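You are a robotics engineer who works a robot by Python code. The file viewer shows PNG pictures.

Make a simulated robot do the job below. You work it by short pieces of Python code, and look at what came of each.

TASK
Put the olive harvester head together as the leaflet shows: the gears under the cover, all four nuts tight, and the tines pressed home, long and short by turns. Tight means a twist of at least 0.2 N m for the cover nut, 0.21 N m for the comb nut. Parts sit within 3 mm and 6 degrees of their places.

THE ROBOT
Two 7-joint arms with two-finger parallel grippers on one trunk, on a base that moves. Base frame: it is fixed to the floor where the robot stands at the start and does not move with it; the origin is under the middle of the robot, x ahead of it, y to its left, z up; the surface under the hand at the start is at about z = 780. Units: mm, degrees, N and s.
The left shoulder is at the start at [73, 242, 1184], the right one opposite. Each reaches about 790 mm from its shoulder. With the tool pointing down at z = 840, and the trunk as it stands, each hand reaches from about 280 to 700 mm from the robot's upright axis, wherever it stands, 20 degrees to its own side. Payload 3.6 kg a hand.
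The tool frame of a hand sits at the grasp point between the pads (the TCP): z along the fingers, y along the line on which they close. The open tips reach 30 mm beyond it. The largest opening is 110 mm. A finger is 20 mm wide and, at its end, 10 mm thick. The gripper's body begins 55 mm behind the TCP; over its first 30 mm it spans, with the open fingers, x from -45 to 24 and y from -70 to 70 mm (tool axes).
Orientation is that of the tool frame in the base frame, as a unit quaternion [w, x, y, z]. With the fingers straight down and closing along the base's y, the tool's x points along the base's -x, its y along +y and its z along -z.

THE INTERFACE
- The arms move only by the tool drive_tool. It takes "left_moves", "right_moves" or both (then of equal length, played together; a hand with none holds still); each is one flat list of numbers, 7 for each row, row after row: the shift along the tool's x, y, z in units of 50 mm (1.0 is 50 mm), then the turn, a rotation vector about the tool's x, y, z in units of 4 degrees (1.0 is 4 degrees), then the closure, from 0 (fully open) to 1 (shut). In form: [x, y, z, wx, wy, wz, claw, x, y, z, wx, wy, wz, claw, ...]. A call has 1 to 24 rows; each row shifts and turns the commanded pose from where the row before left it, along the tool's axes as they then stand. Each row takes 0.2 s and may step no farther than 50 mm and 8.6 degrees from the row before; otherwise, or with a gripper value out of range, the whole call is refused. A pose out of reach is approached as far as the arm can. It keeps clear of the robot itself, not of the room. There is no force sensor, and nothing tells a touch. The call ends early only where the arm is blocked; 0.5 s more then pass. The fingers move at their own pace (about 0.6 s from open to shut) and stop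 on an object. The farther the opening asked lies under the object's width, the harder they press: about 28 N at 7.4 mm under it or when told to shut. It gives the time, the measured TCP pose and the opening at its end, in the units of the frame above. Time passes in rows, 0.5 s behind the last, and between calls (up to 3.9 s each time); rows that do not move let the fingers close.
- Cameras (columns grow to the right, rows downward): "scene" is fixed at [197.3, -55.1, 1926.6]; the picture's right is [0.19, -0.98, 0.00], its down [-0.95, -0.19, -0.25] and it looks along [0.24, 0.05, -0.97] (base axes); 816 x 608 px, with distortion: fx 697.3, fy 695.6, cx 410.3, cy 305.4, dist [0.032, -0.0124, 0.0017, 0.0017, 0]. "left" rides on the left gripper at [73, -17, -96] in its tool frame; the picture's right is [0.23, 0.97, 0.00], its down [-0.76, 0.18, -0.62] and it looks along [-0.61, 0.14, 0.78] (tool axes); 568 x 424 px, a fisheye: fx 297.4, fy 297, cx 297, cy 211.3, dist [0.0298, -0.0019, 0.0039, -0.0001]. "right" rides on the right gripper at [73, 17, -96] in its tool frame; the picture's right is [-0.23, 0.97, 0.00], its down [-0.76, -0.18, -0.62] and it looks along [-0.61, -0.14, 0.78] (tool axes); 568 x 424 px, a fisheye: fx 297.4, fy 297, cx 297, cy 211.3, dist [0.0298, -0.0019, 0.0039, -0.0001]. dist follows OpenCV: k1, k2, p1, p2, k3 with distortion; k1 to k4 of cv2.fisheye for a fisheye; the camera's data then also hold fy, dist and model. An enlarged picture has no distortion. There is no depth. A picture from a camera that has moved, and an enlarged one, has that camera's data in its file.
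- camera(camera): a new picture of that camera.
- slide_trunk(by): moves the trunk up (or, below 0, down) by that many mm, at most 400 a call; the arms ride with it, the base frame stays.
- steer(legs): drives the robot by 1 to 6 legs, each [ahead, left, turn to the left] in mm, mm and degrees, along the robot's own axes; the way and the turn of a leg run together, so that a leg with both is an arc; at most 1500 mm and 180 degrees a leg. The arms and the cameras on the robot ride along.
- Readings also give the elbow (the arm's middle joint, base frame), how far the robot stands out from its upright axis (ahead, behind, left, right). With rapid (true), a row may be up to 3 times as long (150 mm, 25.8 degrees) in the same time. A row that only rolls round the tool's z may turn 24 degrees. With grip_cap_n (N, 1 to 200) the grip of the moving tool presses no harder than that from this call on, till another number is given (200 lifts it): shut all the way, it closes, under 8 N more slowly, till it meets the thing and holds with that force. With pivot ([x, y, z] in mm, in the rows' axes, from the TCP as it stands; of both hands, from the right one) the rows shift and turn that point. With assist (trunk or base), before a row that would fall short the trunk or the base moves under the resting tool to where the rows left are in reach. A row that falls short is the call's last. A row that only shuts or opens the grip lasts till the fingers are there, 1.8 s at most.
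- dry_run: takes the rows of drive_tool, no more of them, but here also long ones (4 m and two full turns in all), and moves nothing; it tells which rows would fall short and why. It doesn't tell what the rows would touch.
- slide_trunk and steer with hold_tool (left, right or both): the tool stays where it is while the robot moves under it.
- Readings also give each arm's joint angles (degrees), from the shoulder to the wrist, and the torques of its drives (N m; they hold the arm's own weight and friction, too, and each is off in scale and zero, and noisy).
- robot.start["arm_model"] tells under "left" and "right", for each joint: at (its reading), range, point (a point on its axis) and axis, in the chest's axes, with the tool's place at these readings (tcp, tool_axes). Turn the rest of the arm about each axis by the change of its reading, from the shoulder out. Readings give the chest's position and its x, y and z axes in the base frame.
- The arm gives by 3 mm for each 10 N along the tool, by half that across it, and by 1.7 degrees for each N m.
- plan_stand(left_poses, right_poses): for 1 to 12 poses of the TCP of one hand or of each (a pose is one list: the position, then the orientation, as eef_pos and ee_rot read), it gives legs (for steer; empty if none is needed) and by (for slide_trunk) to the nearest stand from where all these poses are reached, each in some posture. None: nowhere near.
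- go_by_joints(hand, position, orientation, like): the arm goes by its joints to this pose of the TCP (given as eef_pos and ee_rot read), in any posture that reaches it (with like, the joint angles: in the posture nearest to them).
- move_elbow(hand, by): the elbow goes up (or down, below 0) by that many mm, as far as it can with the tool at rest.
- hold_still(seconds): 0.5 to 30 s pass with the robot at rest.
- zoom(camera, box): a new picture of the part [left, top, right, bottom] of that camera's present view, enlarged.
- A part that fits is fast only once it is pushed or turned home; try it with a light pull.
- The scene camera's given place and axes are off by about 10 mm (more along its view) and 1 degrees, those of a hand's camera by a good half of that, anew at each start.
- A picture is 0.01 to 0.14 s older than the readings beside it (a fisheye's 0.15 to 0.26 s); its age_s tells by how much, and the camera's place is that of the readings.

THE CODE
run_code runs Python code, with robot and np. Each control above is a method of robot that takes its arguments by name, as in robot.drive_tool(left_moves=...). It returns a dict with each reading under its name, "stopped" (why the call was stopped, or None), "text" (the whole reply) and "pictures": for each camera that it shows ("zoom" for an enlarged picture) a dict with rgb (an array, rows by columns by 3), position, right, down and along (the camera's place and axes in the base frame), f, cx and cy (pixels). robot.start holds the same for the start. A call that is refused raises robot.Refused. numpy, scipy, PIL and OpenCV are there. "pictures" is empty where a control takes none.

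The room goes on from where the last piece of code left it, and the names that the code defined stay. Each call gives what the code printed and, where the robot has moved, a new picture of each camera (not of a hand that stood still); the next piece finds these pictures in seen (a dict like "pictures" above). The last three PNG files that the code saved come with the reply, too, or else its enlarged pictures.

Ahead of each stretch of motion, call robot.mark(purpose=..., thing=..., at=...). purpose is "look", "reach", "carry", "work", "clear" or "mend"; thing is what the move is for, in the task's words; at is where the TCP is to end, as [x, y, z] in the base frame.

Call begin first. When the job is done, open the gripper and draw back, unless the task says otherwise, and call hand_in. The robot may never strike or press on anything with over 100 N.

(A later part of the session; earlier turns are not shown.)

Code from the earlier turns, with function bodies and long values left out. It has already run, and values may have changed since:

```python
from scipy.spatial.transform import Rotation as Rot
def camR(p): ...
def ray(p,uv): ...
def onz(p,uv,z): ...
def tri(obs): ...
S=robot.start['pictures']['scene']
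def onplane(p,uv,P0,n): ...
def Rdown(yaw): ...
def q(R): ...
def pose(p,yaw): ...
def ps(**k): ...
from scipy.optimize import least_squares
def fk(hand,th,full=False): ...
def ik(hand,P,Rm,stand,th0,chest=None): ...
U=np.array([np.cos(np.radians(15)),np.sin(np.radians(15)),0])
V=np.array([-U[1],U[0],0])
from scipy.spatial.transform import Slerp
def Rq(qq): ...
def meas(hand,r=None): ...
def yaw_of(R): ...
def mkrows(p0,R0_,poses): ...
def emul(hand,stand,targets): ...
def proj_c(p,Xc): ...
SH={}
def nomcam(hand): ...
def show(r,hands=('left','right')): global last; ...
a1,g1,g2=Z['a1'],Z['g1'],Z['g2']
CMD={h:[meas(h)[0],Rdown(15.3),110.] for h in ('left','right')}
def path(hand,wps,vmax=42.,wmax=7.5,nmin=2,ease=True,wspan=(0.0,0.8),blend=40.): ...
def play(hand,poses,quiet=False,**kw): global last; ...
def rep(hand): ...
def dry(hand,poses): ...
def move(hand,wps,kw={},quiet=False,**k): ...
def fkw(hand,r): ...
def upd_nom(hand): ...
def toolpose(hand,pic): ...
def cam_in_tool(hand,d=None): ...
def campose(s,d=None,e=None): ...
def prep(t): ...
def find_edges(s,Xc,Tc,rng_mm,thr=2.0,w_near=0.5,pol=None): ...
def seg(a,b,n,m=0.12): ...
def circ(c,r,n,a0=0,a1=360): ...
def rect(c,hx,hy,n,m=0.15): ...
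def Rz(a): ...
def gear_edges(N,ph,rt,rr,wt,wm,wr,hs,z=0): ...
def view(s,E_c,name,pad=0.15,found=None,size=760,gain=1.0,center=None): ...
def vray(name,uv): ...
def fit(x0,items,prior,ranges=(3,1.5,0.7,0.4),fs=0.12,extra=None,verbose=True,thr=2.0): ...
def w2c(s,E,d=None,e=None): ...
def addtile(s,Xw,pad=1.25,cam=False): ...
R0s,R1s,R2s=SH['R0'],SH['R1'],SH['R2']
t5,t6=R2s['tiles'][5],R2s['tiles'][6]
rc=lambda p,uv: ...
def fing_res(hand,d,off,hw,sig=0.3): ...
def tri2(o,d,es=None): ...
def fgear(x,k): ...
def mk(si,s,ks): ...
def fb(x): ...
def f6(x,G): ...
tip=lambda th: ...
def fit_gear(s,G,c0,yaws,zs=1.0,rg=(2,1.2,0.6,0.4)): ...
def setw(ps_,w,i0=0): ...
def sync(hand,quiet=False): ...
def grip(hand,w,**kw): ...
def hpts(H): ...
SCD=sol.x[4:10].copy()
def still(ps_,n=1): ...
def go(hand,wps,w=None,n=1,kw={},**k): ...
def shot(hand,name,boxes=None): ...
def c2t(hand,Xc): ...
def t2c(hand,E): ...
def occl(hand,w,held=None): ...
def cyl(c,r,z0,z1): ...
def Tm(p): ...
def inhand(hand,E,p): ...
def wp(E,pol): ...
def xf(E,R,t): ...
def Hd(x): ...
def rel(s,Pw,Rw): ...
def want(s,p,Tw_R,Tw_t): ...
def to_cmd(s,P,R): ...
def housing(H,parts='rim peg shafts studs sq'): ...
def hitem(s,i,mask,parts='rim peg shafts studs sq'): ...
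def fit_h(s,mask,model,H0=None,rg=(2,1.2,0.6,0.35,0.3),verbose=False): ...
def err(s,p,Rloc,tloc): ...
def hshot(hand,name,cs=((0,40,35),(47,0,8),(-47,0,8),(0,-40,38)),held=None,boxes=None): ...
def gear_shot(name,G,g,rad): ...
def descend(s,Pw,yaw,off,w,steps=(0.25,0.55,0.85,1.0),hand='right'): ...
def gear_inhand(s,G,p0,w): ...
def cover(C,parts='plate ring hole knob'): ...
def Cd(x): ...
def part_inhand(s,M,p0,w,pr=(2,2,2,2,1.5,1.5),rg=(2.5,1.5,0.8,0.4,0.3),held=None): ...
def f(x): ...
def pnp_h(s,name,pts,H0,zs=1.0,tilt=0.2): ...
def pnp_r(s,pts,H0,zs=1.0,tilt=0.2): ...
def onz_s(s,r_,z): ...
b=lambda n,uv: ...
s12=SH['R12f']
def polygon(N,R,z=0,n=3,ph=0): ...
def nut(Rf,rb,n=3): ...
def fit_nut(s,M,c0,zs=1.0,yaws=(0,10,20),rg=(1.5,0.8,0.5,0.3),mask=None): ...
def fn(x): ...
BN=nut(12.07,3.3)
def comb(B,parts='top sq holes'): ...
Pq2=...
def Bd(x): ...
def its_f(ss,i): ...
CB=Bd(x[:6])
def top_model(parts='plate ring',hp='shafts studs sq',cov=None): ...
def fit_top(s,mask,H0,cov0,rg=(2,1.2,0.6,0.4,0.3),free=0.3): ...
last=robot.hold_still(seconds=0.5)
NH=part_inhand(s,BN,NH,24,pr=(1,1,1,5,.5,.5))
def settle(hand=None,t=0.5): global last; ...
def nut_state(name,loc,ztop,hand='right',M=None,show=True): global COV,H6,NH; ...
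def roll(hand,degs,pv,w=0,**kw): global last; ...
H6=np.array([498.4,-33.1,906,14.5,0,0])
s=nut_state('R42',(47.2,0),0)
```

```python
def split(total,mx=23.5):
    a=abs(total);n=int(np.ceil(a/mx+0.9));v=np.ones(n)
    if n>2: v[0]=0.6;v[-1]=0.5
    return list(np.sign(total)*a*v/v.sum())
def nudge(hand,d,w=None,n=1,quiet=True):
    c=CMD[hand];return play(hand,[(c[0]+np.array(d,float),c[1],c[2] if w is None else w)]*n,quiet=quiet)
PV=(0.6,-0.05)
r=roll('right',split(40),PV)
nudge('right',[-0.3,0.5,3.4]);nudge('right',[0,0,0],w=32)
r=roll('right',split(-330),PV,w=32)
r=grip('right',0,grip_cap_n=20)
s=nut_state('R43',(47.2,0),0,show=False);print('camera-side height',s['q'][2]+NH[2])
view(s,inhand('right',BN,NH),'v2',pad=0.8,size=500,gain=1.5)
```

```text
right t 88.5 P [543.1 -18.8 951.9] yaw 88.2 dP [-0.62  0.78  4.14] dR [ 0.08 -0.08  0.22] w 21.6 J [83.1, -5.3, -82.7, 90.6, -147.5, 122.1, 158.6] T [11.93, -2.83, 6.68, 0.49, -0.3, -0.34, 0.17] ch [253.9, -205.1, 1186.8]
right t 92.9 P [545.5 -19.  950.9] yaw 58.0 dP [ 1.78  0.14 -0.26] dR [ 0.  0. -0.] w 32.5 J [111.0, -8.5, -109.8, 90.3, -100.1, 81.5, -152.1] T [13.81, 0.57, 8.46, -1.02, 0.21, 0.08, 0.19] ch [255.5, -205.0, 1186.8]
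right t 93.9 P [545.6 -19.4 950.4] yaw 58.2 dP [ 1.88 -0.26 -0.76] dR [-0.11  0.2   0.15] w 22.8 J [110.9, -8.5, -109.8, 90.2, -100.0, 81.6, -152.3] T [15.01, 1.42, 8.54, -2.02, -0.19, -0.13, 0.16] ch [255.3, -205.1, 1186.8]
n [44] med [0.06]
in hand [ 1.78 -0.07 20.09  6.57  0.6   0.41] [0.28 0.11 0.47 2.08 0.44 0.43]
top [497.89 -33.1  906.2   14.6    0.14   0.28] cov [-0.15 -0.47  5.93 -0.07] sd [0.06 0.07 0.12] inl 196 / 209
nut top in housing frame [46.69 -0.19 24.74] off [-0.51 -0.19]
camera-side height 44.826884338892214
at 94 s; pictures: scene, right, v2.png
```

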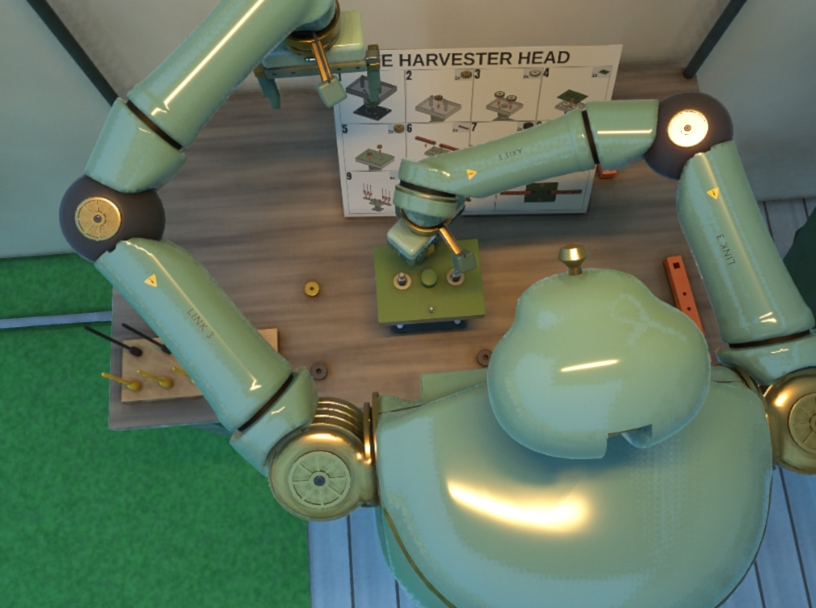

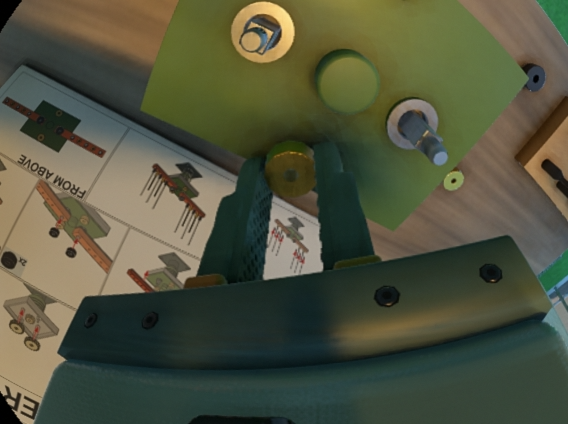

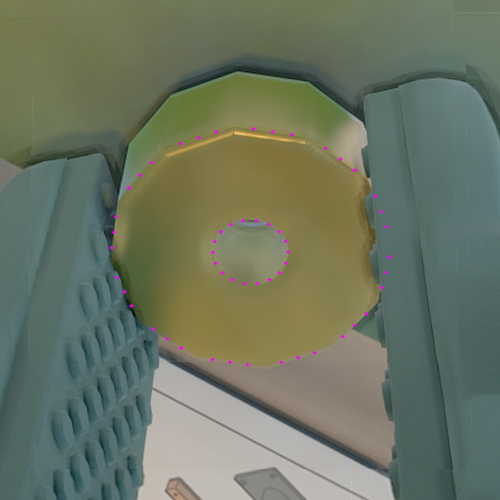

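```python
def t7(hand): return last[hand+'_joint torques'][6]
PV=(1.1,-0.05)
for k in range(2):
    r=roll('right',split(158),PV)
    if abs(t7('right')-0.15)>0.18: break
settle('right');s=nut_state('R44',(47.2,0),0);print('camera-side height',s['q'][2]+NH[2])
```

```text
right t 96.0 P [542.6 -21.2 950.3] yaw -100.4 dP [-0.44 -0.01 -0.86] dR [-0.38  0.28 -0.39] w 22.8 J [102.3, -5.8, -101.2, 90.8, -114.3, 94.1, 3.1] T [14.44, 0.02, 9.33, -1.75, -0.48, -0.96, 0.03] ch [255.5, -203.8, 1185.3]
right t 98.0 P [544.3 -21.3 950.6] yaw 101.9 dP [ 1.39 -2.26 -0.56] dR [-0.41  0.04 -0.14] w 21.7 J [85.6, -4.9, -85.5, 90.5, -142.4, 118.0, 148.0] T [15.31, -3.77, 9.97, 0.94, -0.46, -0.62, 0.14] ch [254.6, -204.7, 1187.1]
right t 98.5 P [544.3 -21.3 950.6] yaw 101.8 dP [ 1.39 -2.26 -0.56] dR [-0.41  0.04 -0.23] w 21.7 J [85.7, -5.0, -85.5, 90.5, -142.4, 118.1, 148.1] T [15.55, -3.67, 9.54, 0.99, -0.43, -0.7, 0.1] ch [254.7, -204.7, 1187.1]
n [30] med [0.08]
in hand [ 0.73 -0.33 18.7   9.77  0.66  0.32] [0.34 0.14 0.57 2.7  0.47 0.45]
top [498.49 -33.98 906.18  14.46   0.1    0.33] cov [-0.08 -0.54  6.06  0.01] sd [0.14 0.11 0.22] inl 162 / 165
nut top in housing frame [47.18 -1.55 25.71] off [-0.02 -1.55]
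camera-side height 44.40822829631511
at 98 s; pictures: scene, right, v2.png
```

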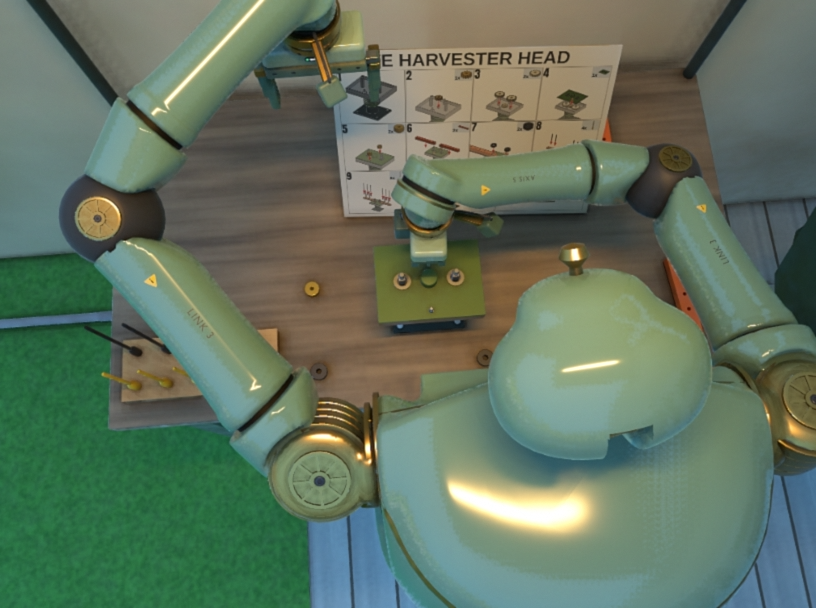

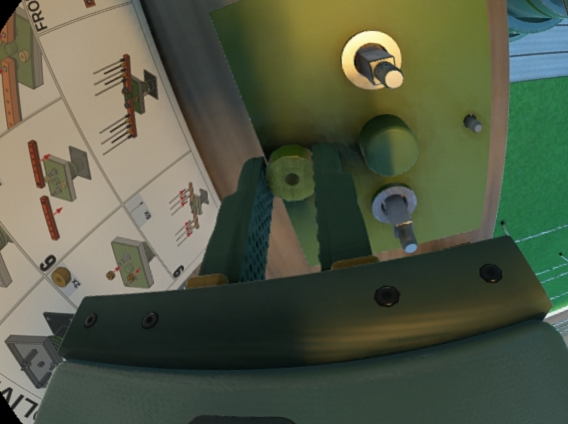

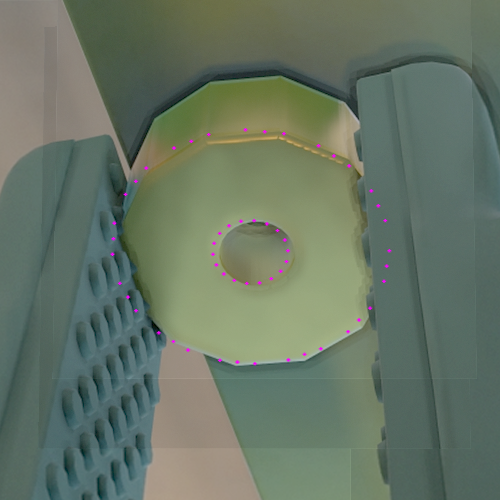

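```python
def nut_on(s,loc,M,z0,w,mask=None,show=None):
    Rh,th=Tm(s['H']);best=None
    for y in (0,7.5,15,22.5):
        f=lambda x:w2c(s,xf(xf(M,Rz(x[3]),np.r_[loc[0]+x[0],loc[1]+x[1],x[2]]),Rh,th))
        x,sd,obs=fit([0,0,z0,y],[(s,f,mask or occl(s['hand'],w+1.5))],[0.03,0.03,3,15],ranges=(1.5,0.9,0.5,0.35),verbose=False)
        I,Mm,N,D,Zc=obs[0];X=f(x)[I,:3];rr=np.abs(((X[:,:2]/X[:,2:]-Mm)*N).sum(1)*Zc*Zc/D);sc=np.exp(-(rr/0.12)**2).sum()
        if best is None or sc>best[0]: best=(sc,x,f(x),len(rr))
    ty=yaw_of(Rot.from_matrix(toolpose(s['hand'],s['base'])[1]))
    print(s['name'],'score %.0f/%d'%(best[0],best[3]),'z %.2f'%best[1][2],'yaw mod 30 %.1f'%(best[1][3]%30),'in hand %.1f'%((best[1][3]+s['H'][3]-ty)%30))
    if show: view(s,best[2],show,pad=0.6,size=500,gain=1.5)
    return best[1]
for n in ('R38','R39','R41','R42','R43','R44'): nut_on(SH[n],(47.2,0),BN,24.3,22,show='v2' if n=='R44' else None)
```

```text
R38 score 23/41 z 24.77 yaw mod 30 29.6 in hand 6.1
R39 score 23/40 z 24.80 yaw mod 30 29.5 in hand 6.0
R41 score 23/41 z 24.92 yaw mod 30 1.3 in hand 7.7
R42 score 31/41 z 24.72 yaw mod 30 0.9 in hand 7.0
R43 score 25/41 z 23.83 yaw mod 30 22.2 in hand 8.5
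R44 score 29/40 z 23.62 yaw mod 30 19.2 in hand 21.9
at 98 s; pictures: v2.png
```

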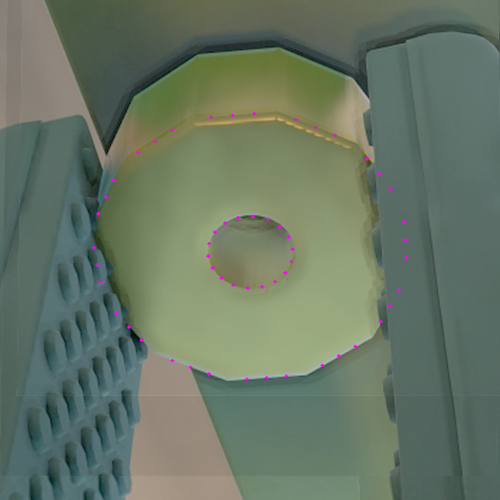

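```python
nudge('right',[0.5,-0.5,-0.9],w=32)
r=roll('right',split(-315),(0.5,0),w=32)
r=grip('right',0,grip_cap_n=20)
s=nut_state('R45',(47.2,0),0,show=False);x=nut_on(s,(47.2,0),BN,23,22)
P,R=toolpose('right',s['base']);Rh,th=Tm(H6);pv=R.T@(th+Rh@[47.2,0,x[2]]-P);print('nut in tool',pv)
TURN=656
for k in range(3):
    r=roll('right',split(105),(0.6,0));TURN+=105
    if abs(t7('right')-0.13)>0.15: break
settle('right');s=nut_state('R46',(47.2,0),0,show=False);x=nut_on(s,(47.2,0),BN,22.5,22,show='v2');print(TURN)
```

```text
right t 102.9 P [543.  -18.8 949. ] yaw 57.1 dP [-0.78  0.81 -1.26] dR [0.1  0.05 0.13] w 31.6 J [110.8, -8.4, -110.2, 90.6, -100.2, 80.7, -150.5] T [14.59, 0.46, 8.01, -1.22, 0.22, -0.03, 0.19] ch [255.0, -204.2, 1187.1]
right t 103.6 P [544.2 -19.6 949.1] yaw 57.1 dP [ 0.42  0.01 -1.16] dR [0.05 0.16 0.13] w 21.9 J [110.8, -8.4, -110.2, 90.5, -100.0, 80.8, -150.8] T [14.38, 1.31, 7.84, -1.99, -0.07, -0.18, 0.1] ch [254.7, -204.5, 1187.2]
n [41] med [0.06]
in hand [ 1.17  0.02 19.33  7.68  0.66  0.4 ] [0.31 0.12 0.53 2.72 0.46 0.45]
top [497.84 -33.68 908.04  14.61   0.18   0.17] cov [-0.16 -0.46  5.93 -0.07] sd [0.06 0.07 0.12] inl 191 / 209
nut top in housing frame [46.39 -0.33 24.49] off [-0.81 -0.33]
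R45 score 24/41 z 23.07 yaw mod 30 19.3 in hand 6.5
nut in tool [ 0.36 -0.28 20.75]
right t 105.3 P [544.  -21.1 949.8] yaw -48.2 dP [ 0.14 -0.54 -0.46] dR [-0.06  0.15 -0.16] w 21.8 J [105.2, -6.6, -105.2, 90.6, -108.8, 88.1, -47.1] T [14.79, -0.17, 9.9, -1.97, -0.36, -0.67, 0.15] ch [254.4, -204.4, 1190.1]
right t 106.8 P [542.8 -20.7 949.9] yaw -153.2 dP [-0.12 -0.32 -0.36] dR [-0.28  0.17 -0.18] w 21.8 J [97.4, -5.1, -96.8, 90.7, -121.9, 100.4, 53.4] T [15.2, -0.29, 10.16, -1.04, -0.71, -0.72, 0.18] ch [254.2, -205.5, 1186.0]
right t 108.3 P [543.9 -19.7 949.2] yaw 101.9 dP [ 0.57 -0.18 -1.06] dR [ 0.06  0.25 -0.07] w 21.8 J [86.0, -4.8, -85.9, 90.6, -141.4, 116.8, 148.6] T [15.46, -1.84, 9.74, -0.1, -0.79, -0.2, 0.18] ch [255.6, -203.9, 1187.4]
right t 108.8 P [543.9 -19.7 949.2] yaw 101.9 dP [ 0.57 -0.18 -1.06] dR [ 0.06  0.25 -0.14] w 21.8 J [86.0, -4.8, -85.9, 90.6, -141.4, 116.8, 148.7] T [15.91, -1.38, 9.36, 0.49, -0.61, -0.38, 0.19] ch [255.7, -203.9, 1187.4]
n [42] med [0.03]
in hand [ 1.14 -0.02 19.37  6.63  0.66  0.42] [0.29 0.11 0.5  2.26 0.44 0.44]
top [498.75 -33.85 905.95  14.38   0.07   0.38] cov [-0.06 -0.54  6.06  0.02] sd [0.14 0.11 0.22] inl 168 / 169
nut top in housing frame [46.93 -0.65 23.89] off [-0.27 -0.65]
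R46 score 30/41 z 22.80 yaw mod 30 4.4 in hand 6.8
971
at 109 s; pictures: scene, v2.png
```

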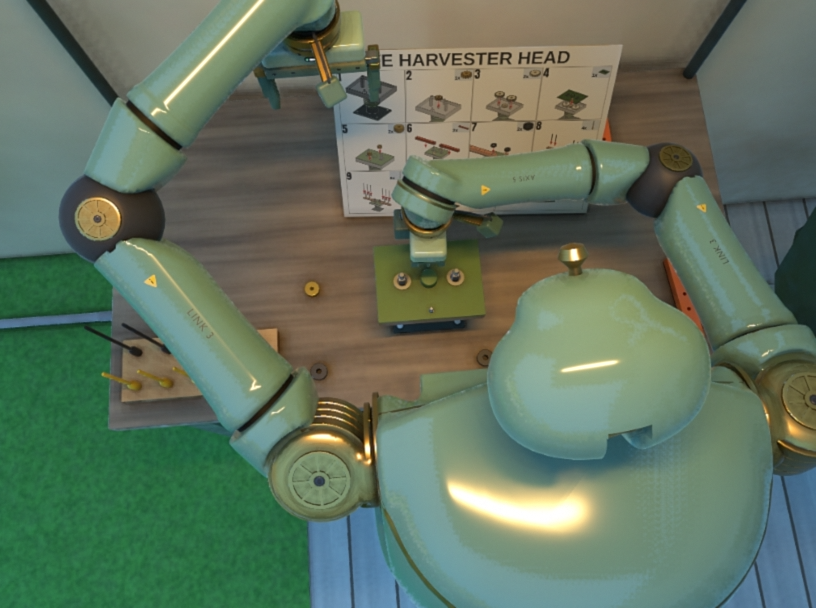

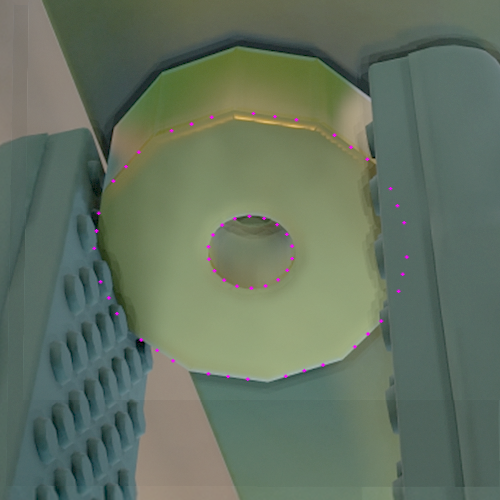

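```python
nudge('right',[0,0,-0.7],w=32)
r=roll('right',split(-315),(0.5,0),w=32)
r=grip('right',0,grip_cap_n=20)
for k in range(3):
    r=roll('right',split(105),(0.6,0));TURN+=105
    if abs(t7('right')-0.13)>0.15: break
settle('right');s=nut_state('R47',(47.2,0),0,show=False);x=nut_on(s,(47.2,0),BN,22,22,show='v2');print(TURN)
```

```text
right t 112.9 P [544.4 -18.3 949.8] yaw 57.2 dP [0.69 1.29 0.24] dR [0.   0.   0.23] w 31.5 J [110.9, -8.8, -110.5, 90.2, -99.7, 80.7, -150.9] T [14.57, 0.59, 8.22, -1.38, 0.19, 0.08, 0.12] ch [255.2, -205.5, 1187.5]
right t 113.6 P [544.1 -18.  948.2] yaw 56.9 dP [ 0.39  1.59 -1.36] dR [-0.16  0.05 -0.13] w 21.8 J [110.8, -8.6, -110.5, 90.3, -99.8, 80.7, -150.6] T [13.56, 0.77, 8.94, -0.94, 0.47, -0.16, 0.09] ch [255.6, -205.5, 1187.4]
right t 115.4 P [543.8 -21.4 947.7] yaw -48.3 dP [ 0.02 -0.86 -1.86] dR [-0.1   0.05 -0.26] w 21.8 J [106.6, -6.7, -105.6, 90.9, -107.3, 87.5, -46.8] T [14.94, -0.8, 10.18, -2.02, -0.11, -0.97, 0.23] ch [256.1, -205.7, 1184.9]
right t 117.0 P [542.5 -21.6 948.4] yaw -153.4 dP [-0.34 -1.23 -1.16] dR [-0.22  0.42 -0.4 ] w 21.8 J [97.4, -5.1, -97.1, 90.8, -121.6, 99.9, 53.9] T [15.53, -0.62, 9.81, -0.46, -0.73, -0.77, 0.14] ch [254.8, -204.5, 1186.7]
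right t 118.5 P [543.2 -19.4 948.2] yaw 101.9 dP [-0.05  0.11 -1.36] dR [ 0.14  0.18 -0.07] w 21.8 J [86.4, -4.9, -86.4, 90.6, -140.6, 116.0, 149.4] T [15.55, -2.98, 9.7, 0.8, -0.26, -0.08, 0.15] ch [255.0, -204.2, 1186.4]
right t 119.0 P [543.2 -19.4 948.2] yaw 101.9 dP [-0.05  0.11 -1.36] dR [ 0.16  0.02 -0.07] w 21.8 J [86.5, -4.9, -86.4, 90.6, -140.6, 116.0, 149.3] T [15.81, -2.49, 9.5, 1.5, -0.18, -0.21, 0.02] ch [255.0, -204.2, 1186.4]
n [42] med [0.07]
in hand [ 1.55  0.01 19.17 13.63  0.63  0.35] [0.33 0.12 0.55 2.48 0.46 0.45]
top [498.19 -33.83 906.47  14.57   0.11   0.49] cov [-0.03 -0.58  6.16  0.04] sd [0.14 0.1  0.22] inl 164 / 166
nut top in housing frame [46.93 -0.6  23.14] off [-0.27 -0.6 ]
R47 score 28/40 z 22.07 yaw mod 30 19.4 in hand 21.9
1286
at 119 s; pictures: scene, v2.png
```

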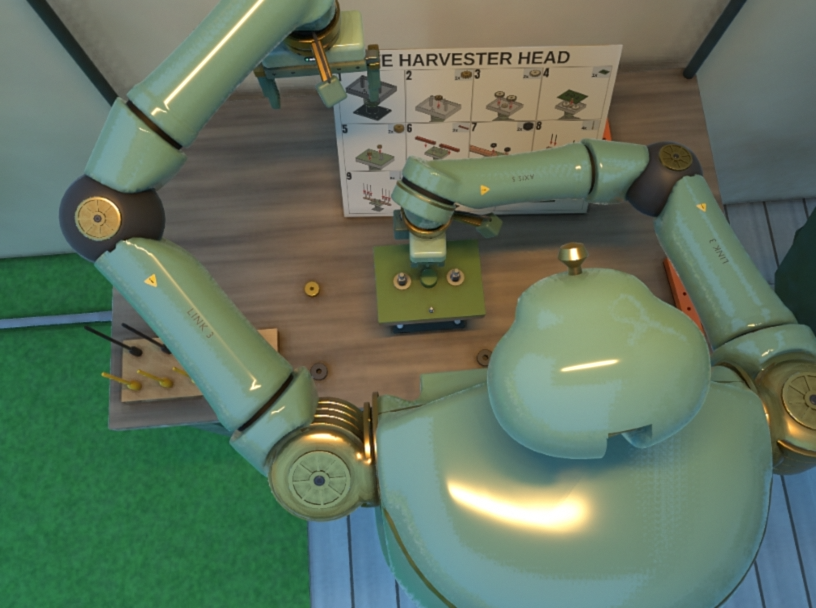

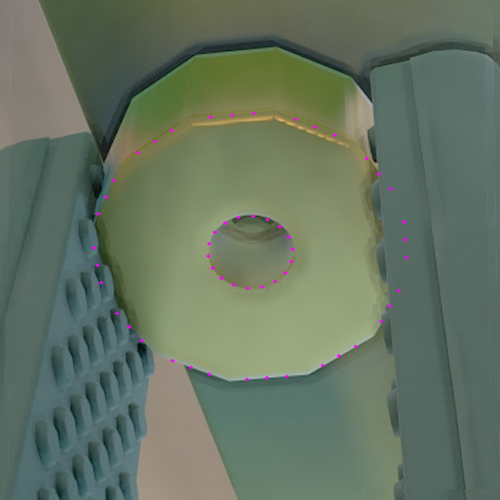

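```python
nudge('right',[0,0,-0.9],w=32)
r=roll('right',split(-315),(0.5,0),w=32)
r=grip('right',0,grip_cap_n=20)
for k in range(3):
    r=roll('right',split(105),(0.6,0));TURN+=105
    if abs(t7('right')-0.13)>0.15: break
settle('right');s=nut_state('R48',(47.2,0),0,show=False);x=nut_on(s,(47.2,0),BN,21.3,22,show='v2');print(TURN)
```

```text
right t 123.4 P [544.5 -19.  949. ] yaw 57.1 dP [0.87 0.58 0.34] dR [ 0.16 -0.05  0.13] w 31.4 J [111.6, -8.4, -110.4, 90.8, -99.3, 80.3, -150.6] T [13.96, 0.24, 7.7, -1.5, 0.22, -0.09, 0.03] ch [256.2, -204.0, 1184.2]
right t 124.5 P [544.6 -19.2 948.5] yaw 57.1 dP [ 0.97  0.38 -0.16] dR [ 0.16 -0.05  0.13] w 21.8 J [111.6, -8.5, -110.4, 90.7, -99.3, 80.4, -150.6] T [14.24, 1.14, 7.95, -1.86, -0.1, -0.14, 0.14] ch [256.0, -204.2, 1184.2]
right t 126.1 P [544.8 -22.4 947.8] yaw -48.2 dP [ 1.09 -1.87 -0.86] dR [-0.15 -0.06 -0.16] w 21.8 J [106.4, -6.8, -105.7, 90.9, -107.8, 87.6, -46.8] T [13.63, -0.71, 9.25, -1.03, -0.06, -0.57, 0.15] ch [255.4, -204.8, 1186.4]
right t 127.6 P [541.2 -20.7 949.6] yaw -152.8 dP [-1.57 -0.35  0.94] dR [-0.3   0.28  0.18] w 21.8 J [98.0, -5.3, -98.1, 90.6, -120.3, 98.7, 53.7] T [15.32, -1.47, 9.62, -1.27, -0.43, -0.33, 0.31] ch [254.3, -205.1, 1189.3]
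right t 128.1 P [541.2 -20.7 949.6] yaw -153.1 dP [-1.57 -0.35  0.94] dR [-0.33  0.39 -0.07] w 21.8 J [97.9, -5.3, -98.1, 90.5, -120.3, 98.7, 53.9] T [14.95, -0.61, 9.81, -0.74, -0.4, -0.51, 0.3] ch [254.3, -205.2, 1189.3]
n [42] med [0.04]
in hand [ 1.64 -0.01 20.18  8.06  0.6   0.67] [0.3  0.12 0.52 2.37 0.45 0.44]
top [499.5  -33.31 905.87  14.52  -0.17   0.19] cov [-0.02 -0.57  6.16  0.03] sd [0.31 0.31 0.32] inl 47 / 57
nut top in housing frame [47.73 -0.09 22.55] off [ 0.53 -0.09]
R48 score 34/41 z 21.67 yaw mod 30 20.9 in hand 8.3
1496
at 128 s; pictures: scene, right, v2.png
```

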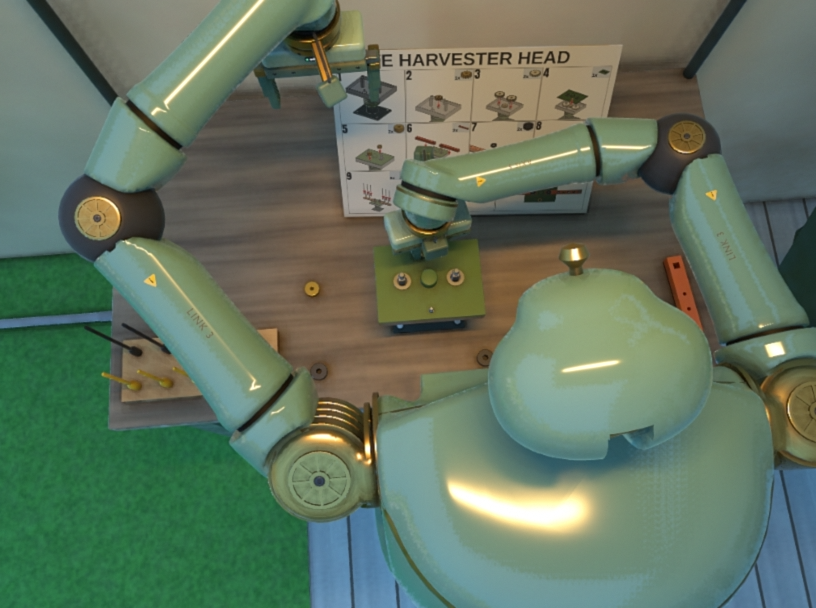

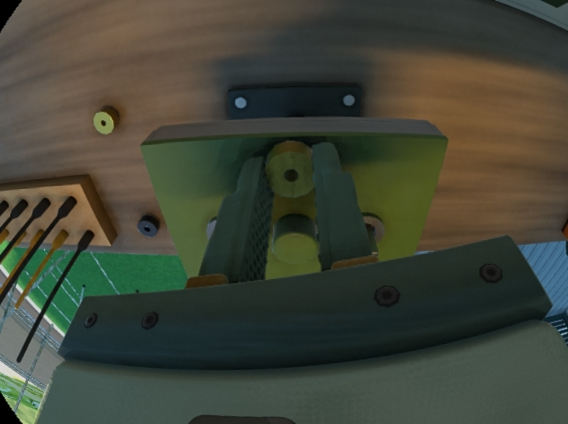

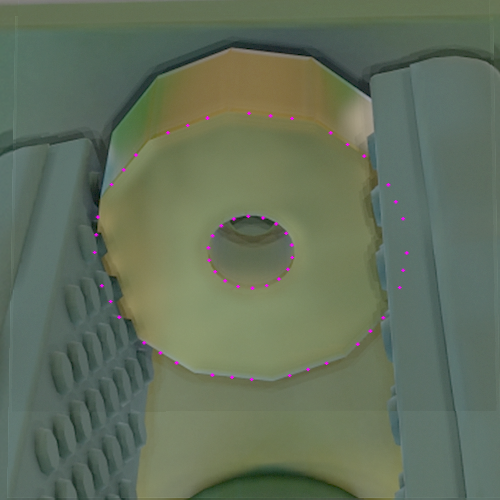

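```python
for k in range(4):
    r=roll('right',[8,7],(0.6,0));TURN+=15
    if t7('right')-0.14>0.33: break
settle('right');s=nut_state('R49',(47.2,0),0,show=False);x=nut_on(s,(47.2,0),BN,21.3,22,show='v2');print(TURN)
```

```text
right t 128.8 P [541.1 -20.3 949.5] yaw -167.8 dP [-1.62 -0.09  0.84] dR [-0.24  0.09  0.17] w 21.8 J [96.7, -5.1, -96.9, 90.7, -122.6, 100.5, 68.1] T [14.96, -0.17, 8.78, -0.54, -0.62, -0.23, 0.43] ch [253.8, -204.9, 1189.4]
right t 129.9 P [543.4 -20.8 949. ] yaw 176.9 dP [ 0.7  -0.75  0.34] dR [-0.11  0.12 -0.09] w 23.0 J [95.2, -4.9, -94.8, 90.7, -125.7, 103.4, 82.0] T [13.95, -3.31, 8.89, 0.19, 0.31, -0.31, 0.21] ch [256.4, -205.1, 1185.4]
right t 130.7 P [543.7 -20.7 948.8] yaw 161.8 dP [ 0.97 -0.8   0.14] dR [-0.3   0.28 -0.19] w 23.2 J [93.9, -5.0, -93.5, 90.3, -127.8, 105.7, 95.5] T [14.16, -2.92, 9.53, 0.1, -0.23, -0.6, 0.22] ch [256.4, -205.2, 1185.4]
right t 131.7 P [543.3 -20.7 948.8] yaw 147.0 dP [ 0.5  -0.95  0.14] dR [-0.22  0.07  0.01] w 21.7 J [92.4, -4.9, -92.1, 90.5, -130.4, 107.8, 109.5] T [15.48, -2.94, 9.93, 0.08, -0.14, -0.61, 0.04] ch [256.5, -205.0, 1185.4]
right t 132.2 P [543.3 -20.7 948.8] yaw 147.0 dP [ 0.5  -0.95  0.14] dR [-0.22  0.07  0.01] w 21.7 J [92.4, -4.9, -92.1, 90.5, -130.4, 107.8, 109.4] T [14.97, -2.78, 10.15, 0.58, -0.34, -0.82, 0.14] ch [256.5, -205.0, 1185.4]
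n [42] med [0.05]
in hand [ 0.49  0.16 19.17  5.47  0.57  0.63] [0.32 0.12 0.54 2.33 0.46 0.44]
top [498.92 -33.28 906.72  14.45  -0.15   0.26] cov [ 0.11 -0.51  6.11  0.07] sd [0.25 0.15 0.3 ] inl 103 / 105
nut top in housing frame [47.72 -0.92 23.22] off [ 0.52 -0.92]
R49 score 32/40 z 21.52 yaw mod 30 3.4 in hand 20.7
1556
at 132 s; pictures: scene, right, v2.png
```

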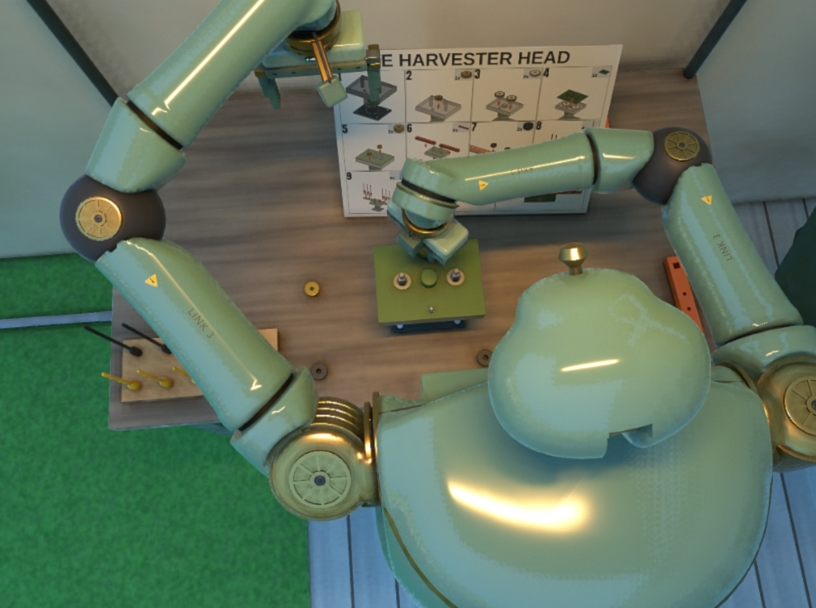

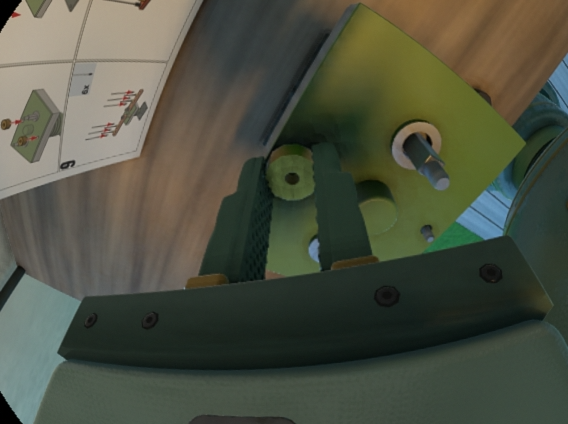

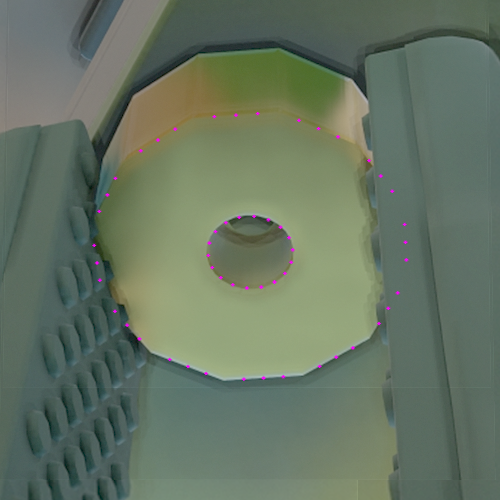

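```python
def t7avg(hand,n=3):
    v=[t7(hand)]
    for i in range(n-1): settle();v.append(t7(hand))
    print('T7',v,'mean %.2f'%np.mean(v),'w',last[hand+'_grip_width']);return np.mean(v)
r=grip('right',0,grip_cap_n=200)
r=roll('right',[7,6],(0.6,0));t7avg('right')
s=nut_state('R50',(47.2,0),0,show=False);x=nut_on(s,(47.2,0),BN,21.3,22,show='v2')
```

```text
right t 132.7 P [543.3 -20.8 948.8] yaw 146.9 dP [ 0.5  -1.05  0.14] dR [-0.19  0.17 -0.1 ] w 21.2 J [92.3, -4.8, -92.0, 90.6, -130.4, 107.7, 109.5] T [15.08, -2.88, 9.95, 0.32, -0.26, -0.61, 0.24] ch [256.5, -204.9, 1185.4]
right t 133.6 P [543.1 -20.6 948.9] yaw 134.4 dP [ 0.21 -0.95  0.24] dR [-0.36  0.03  0.35] w 21.2 J [91.2, -4.9, -90.9, 90.5, -132.6, 109.8, 121.0] T [14.5, -2.04, 10.02, 0.87, -0.2, -0.71, 0.38] ch [256.5, -204.9, 1185.4]
T7 [0.38, 0.21, 0.15] mean 0.25 w 21.2
n [41] med [0.03]
in hand [ 1.    0.25 18.65  2.36  0.5   0.45] [0.31 0.11 0.52 2.58 0.46 0.44]
top [498.29 -34.65 905.75  14.41  -0.09   0.34] cov [ 0.1  -0.55  6.17  0.11] sd [0.21 0.11 0.25] inl 125 / 128
nut top in housing frame [47.58 -1.36 23.9 ] off [ 0.38 -1.36]
R50 score 31/41 z 21.66 yaw mod 30 23.5 in hand 23.7
at 135 s; pictures: scene, right, v2.png
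```

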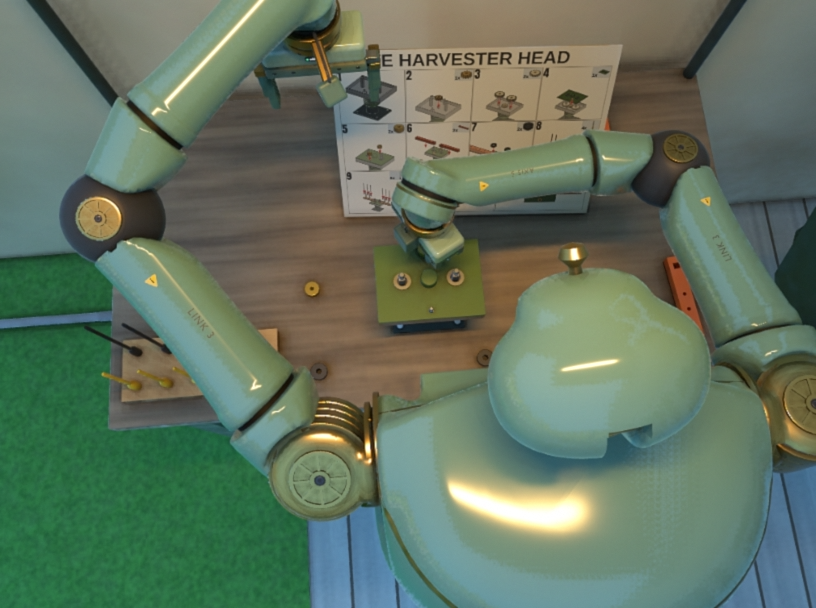

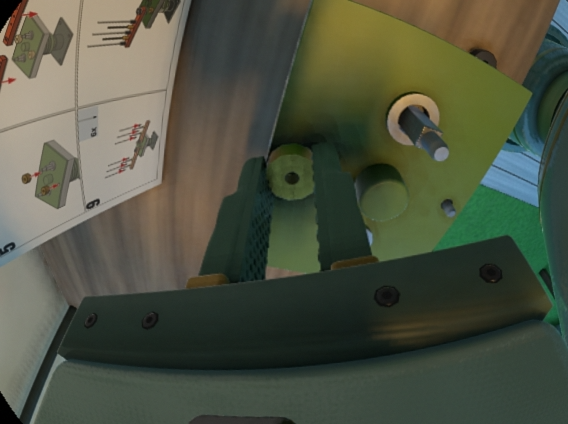

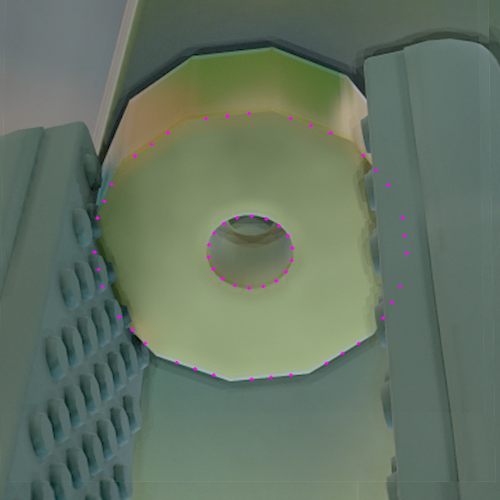

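```python
r=roll('right',[8,7],(0.6,0));t7avg('right',2)
s=nut_state('R51',(47.2,0),0,show=False);x=nut_on(s,(47.2,0),BN,21.3,22,show='v2')
```

```text
right t 135.3 P [543.2 -20.7 948.8] yaw 119.6 dP [ 0.19 -1.14  0.14] dR [-0.14  0.22  0.59] w 21.2 J [89.4, -4.7, -89.1, 90.7, -135.4, 112.0, 134.5] T [14.62, -2.8, 9.79, 0.72, -0.13, -0.35, 0.51] ch [256.5, -204.9, 1185.4]
T7 [0.51, 0.35] mean 0.43 w 21.2
n [41] med [0.03]
in hand [ 0.96  0.2  18.86 -3.39  0.53  0.59] [0.31 0.12 0.52 2.47 0.45 0.44]
top [498.43 -34.15 906.08  14.25  -0.07   0.31] cov [ 0.12 -0.6   6.26  0.07] sd [0.18 0.1  0.23] inl 145 / 151
nut top in housing frame [47.21 -1.36 23.85] off [ 0.01 -1.36]
R51 score 32/41 z 21.74 yaw mod 30 8.1 in hand 23.2
at 136 s; pictures: scene, right, v2.png
```

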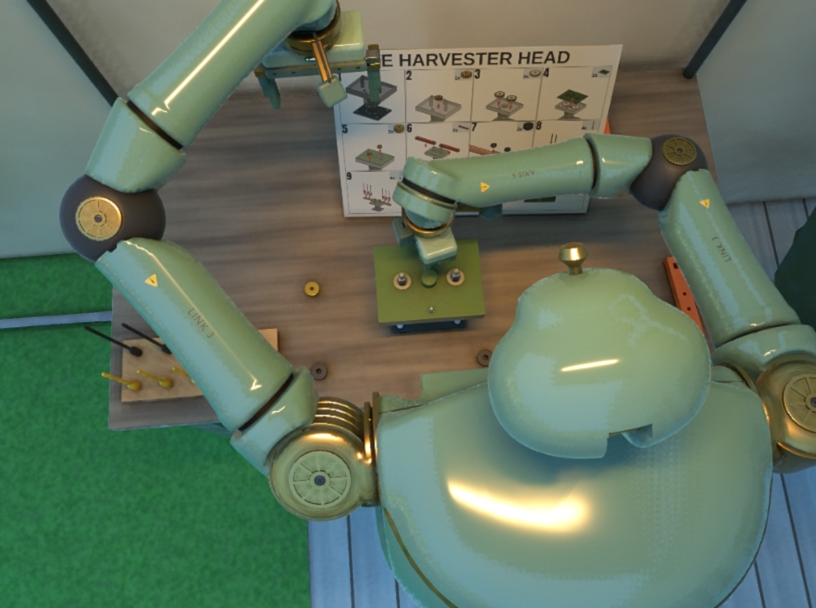

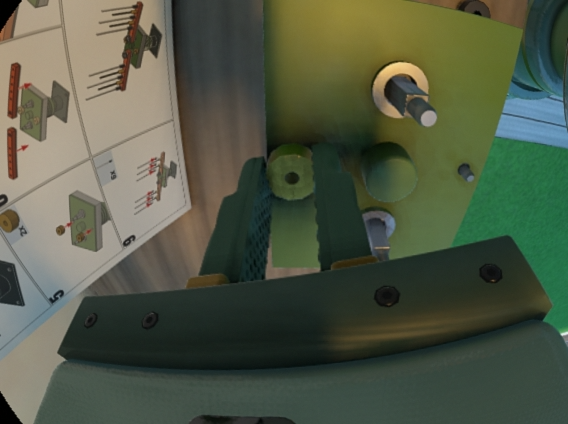

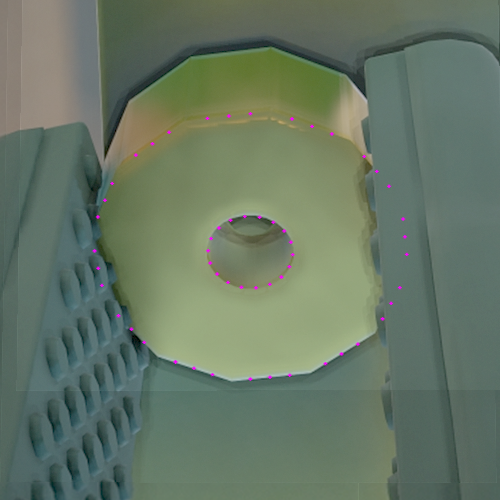

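```python
COV=np.array([-0.1,-0.52,5.93,-0.03])
SC=dict(S);Rs=Rot.from_rotvec(np.radians(SCD[:3])).as_matrix()@camR(S);SC.update(position=S['position']+SCD[3:],right=Rs[:,0],down=Rs[:,1],along=Rs[:,2])
print('scene check',onz(SC,(636,223),790),onz(SC,(720,275),793))
def leaf(x):
    e=np.array([np.sin(np.radians(x[3])),-np.cos(np.radians(x[3])),0]);f_=np.array([np.cos(np.radians(x[3])),np.sin(np.radians(x[3])),0]);up=f_*np.sin(np.radians(x[4]))+np.array([0,0,np.cos(np.radians(x[4]))])
    BR=x[:3];return dict(BR=BR,BL=BR-e*x[5],TR=BR+up*x[6],TL=BR-e*x[5]+up*x[6])
def f(x):
    Lf=leaf(x);out=[]
    for k,uv in dict(BR=(587,212),BL=(344,216),TR=(622.5,44.5),TL=(329,51)).items(): out+=list(np.cross(Lf[k]-SC['position'],ray(SC,uv)[0])/4)
    for ss,k,r_ in [(R0s,'BR',rc(a1,(463,330))),(R1s,'BR',rc(g1,(389,508))),(R2s,'BR',rc(t6,(60,163))),(R1s,'BL',rc(R1s['base'],(504,92))),(SH['L1'],'TL',rc(SH['L1']['base'],(261,239))),(SH['L1'],'BL',rc(SH['L1']['base'],(302,53)))]:
        R_,t_=campose(ss);out+=list(np.cross(Lf[k]-t_,R_@r_)/(1.5 if ss['hand']=='right' else 5))
    for ss,r_ in [(R1s,rc(g2,(501,567))),(R1s,rc(g2,(463,0))),(R1s,rc(R1s['base'],(287,275))),(R2s,rc(t6,(142,495)))]:
        R_,t_=campose(ss);n=np.cross(R_@r_,Lf['TR']-Lf['BR']);n/=np.linalg.norm(n);out.append(n@(Lf['BR']-t_)/1)
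    return np.array(out)
sol=least_squares(f,[707,-277,780,12,30,420,297]);print(sol.x,np.abs(sol.fun).max());LF=leaf(sol.x)
for k,v in LF.items(): print(k,v,v@U,v@V)
d=Pq2[4]-Pq2[0];K2=np.r_[Pq2[0]+[0,0,2],np.degrees(np.arctan2(d[1],d[0])),0,0]
x,sd,_=fit(K2,[(R1s,lambda x:w2c(R1s,xf(comb(CB),*Tm(x))))],[3,3,3,2,.2,.2],ranges=(2,1.2,0.8));print(x,x[:3]@U,x[:3]@V);K2=x
x,sd,_=fit(K2,[(s12,lambda x:w2c(s12,xf(comb(CB),*Tm(x))))],[3,3,3,2,.2,.2],ranges=(3,2,1.2,0.8));print(x,x[:3]@U,x[:3]@V)
view(SH['L0'],w2c(SH['L0'],np.c_[np.array([LF['BL'],LF['TL'],LF['BL']+[200,40,0]]),np.eye(3)]),'v1',pad=0.3,size=600)
c=CMD['right']
for yw in (14.6,8,2):
    tg=K2[:3]+Rz(K2[3])@[62,-30,14]
    ps_=[(c[0]+[0,0,60],c[1],40)]+[(np.array([600,-200,1010.]),Rdown(y),90) for y in (-180,-120,-60)]+[(np.array([790,-400,950.]),Rdown(-20),90),(tg+[8,-30,50],Rdown(yw),90),(tg,Rdown(yw),90)]
    print(yw,tg,dry('right',ps_))
```

```text
scene check [ 698.62 -362.68  790.  ] [ 628.01 -508.41  793.  ]
[ 706.52 -277.51  780.63   10.33   30.76  420.99  300.56] 1.1611959911172107
BR [ 706.52 -277.51  780.63] 610.6182317796477 -450.91019734605413
BL [631.   136.66 780.63] 644.867229242823 -31.312320146301808
TR [ 857.74 -249.93 1038.91] 763.8250482925148 -463.41545572607305
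TL [ 782.22  164.23 1038.91] 798.0740457556901 -43.81757852632076
n [179] med [0.09]
[ 792.83 -302.4   799.81   14.52   -0.     -0.01] 687.5480927392846 -497.29791432215467
n [87] med [0.01]
[ 791.99 -301.37  802.27   14.59    0.02   -0.07] 687.0026291132824 -496.08402119097053
14.6 [ 860.37 -315.9   813.81] right hand would fall short: row 6, 7 (row 6: joint 7 at its end (1 is at the shoulder); short by 11.0 mm and 3.0 degrees; another posture of the arm reaches the last pose; with assist the robot looks for a place from which the rows are in reach)
8 [ 860.37 -315.9   813.81] every row is in reach
2 [ 860.37 -315.9   813.81] every row is in reach
at 136 s; pictures: scene, v1.png
```

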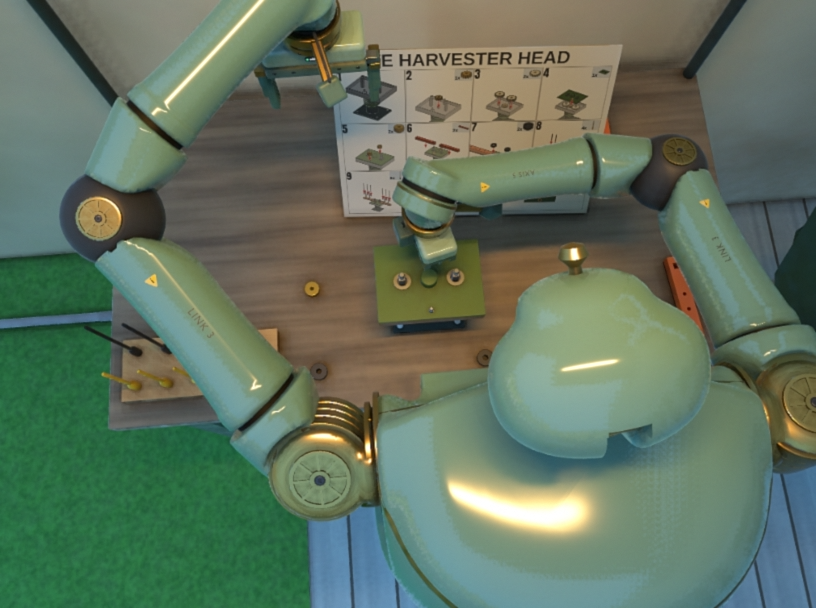

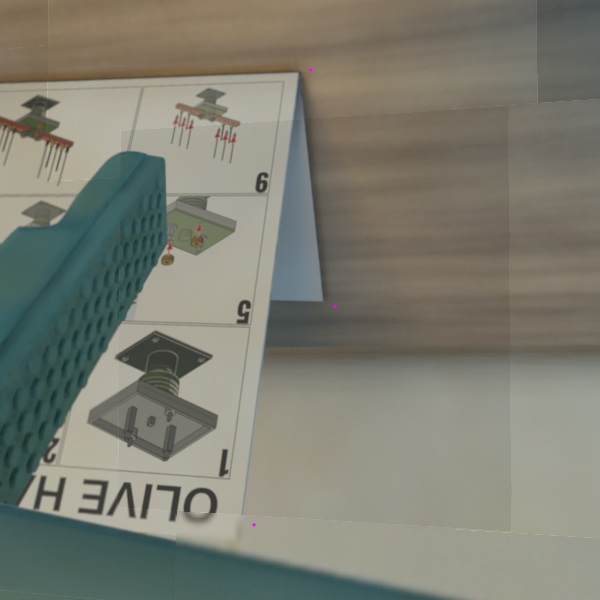

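```python
def path2(hand,wps,vmax=42.,wmax=16.,blend=50.,wlim=24):
    """like path, for rapid rows: turns up to wlim degrees a row"""
    p0,R0_,w0=CMD[hand];Ps=[np.array(p0,float)];Rs=[R0_]
    for P,R in wps: Ps.append(np.array(P,float));Rs.append(Rs[-1] if R is None else (R if isinstance(R,Rot) else Rdown(R)))
    c=[max(np.linalg.norm(Ps[i+1]-Ps[i])/vmax,np.degrees((Rs[i].inv()*Rs[i+1]).magnitude())/wmax,1e-3) for i in range(len(wps))]
    s=np.r_[0,np.cumsum(c)];Pa=np.array(Ps);sl=Slerp(s,Rot.concatenate(Rs))
    lin=lambda x:np.array([np.interp(x,s,Pa[:,k]) for k in range(3)])
    def pos(x):
        for i in range(1,len(s)-1):
            a=min(blend/max(np.linalg.norm(Ps[i]-Ps[i-1]),1e-6),0.5)*c[i-1];b=min(blend/max(np.linalg.norm(Ps[i+1]-Ps[i]),1e-6),0.5)*c[i]
            if s[i]-a<x<s[i]+b:
                t=(x-s[i]+a)/(a+b);return (1-t)**2*lin(s[i]-a)+2*t*(1-t)*Ps[i]+t*t*lin(s[i]+b)
        return lin(x)
    n=int(np.ceil(s[-1]+1.7));v=np.ones(n);v[0]=0.55;v[-1]=0.2;v[-2]=0.6
    xs=np.minimum(np.cumsum(v)/v.sum()*s[-1],s[-1]);return [(pos(x),sl(x),w0) for x in xs]
K2=np.array([792.3,-301.8,801,14.55,0,0])
robot.mark(purpose='clear',thing='cover nut',at=list(CMD['right'][0]+[0,0,60]))
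c=CMD['right'];p=c[0]
r=play('right',[(p,c[1],33)]*2+[(p+[0,0,dz],c[1],33) for dz in (7,22)],quiet=True)
hov=K2[:3]+Rz(K2[3])@[62,-60,50];print(hov,hov@U,hov@V)
robot.mark(purpose='reach',thing='comb',at=list(K2[:3]+Rz(K2[3])@[62,-34,16]))
ps1=path2('right',[(p+[0,0,68],-232),((620,-250,1020),-125),((790,-400,1010),-20),(hov+[4,-15,60],6),(hov,7)],blend=60)
ps1=[(a,b,33 if i<2 else 100) for i,(a,b,_) in enumerate(ps1)];t=dry('right',ps1);print(t,len(ps1))
if 'every' in t:
    r=play('right',ps1,rapid=True);settle('right');s=shot('right','R52')
    x,sd,obs=fit(K2,[(s,lambda x:w2c(s,xf(comb(CB),*Tm(x))),occl('right',100))],[3,3,3,2,.2,.2],ranges=(3,2,1.2,0.6,0.4));print(x,x[:3]@U,x[:3]@V);K2=x
    view(s,np.vstack([w2c(s,xf(comb(CB),*Tm(x)))[:,:6],w2c(s,seg(LF['BR'],(LF['BR']+LF['TR'])/2,10)),w2c(s,seg(LF['BR'],LF['BR']+Rz(10.3)@[200,0,0],10))]),'v1',size=900,center=np.r_[w2c(s,xf(circ((50,10,0),0,1),*Tm(x)))[0,:3],0.8])
```

```text
[ 867.39 -344.3   851.  ] 748.7182980775423 -557.0638351225555
every row is in reach 21
right t 142.0 P [ 870.3 -344.1  852.2] yaw 7.0 dP [2.91 0.2  1.2 ] dR [ 0.11  0.01 -0.  ] w 100.2 J [94.4, 30.7, -113.9, 56.1, -100.0, 78.7, -170.5] T [18.46, -0.57, 6.77, -0.8, 0.07, -0.09, 0.18] ch [254.1, -204.9, 1186.4]
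right t 142.5 P [ 867.5 -343.7  851.4] yaw 7.0 dP [0.11 0.6  0.4 ] dR [ 0.11  0.01 -0.  ] w 100.2 J [94.5, 30.9, -113.9, 56.5, -100.1, 78.6, -170.2] T [18.79, -0.23, 6.65, -1.35, 0.17, 0.01, 0.14] ch [254.0, -204.9, 1186.4]
n [94] med [0.01]
[ 791.54 -301.71  800.83   14.53    0.02   -0.01] 686.4818831121794 -496.29354037517254
at 143 s; pictures: scene, right, v1.png
```

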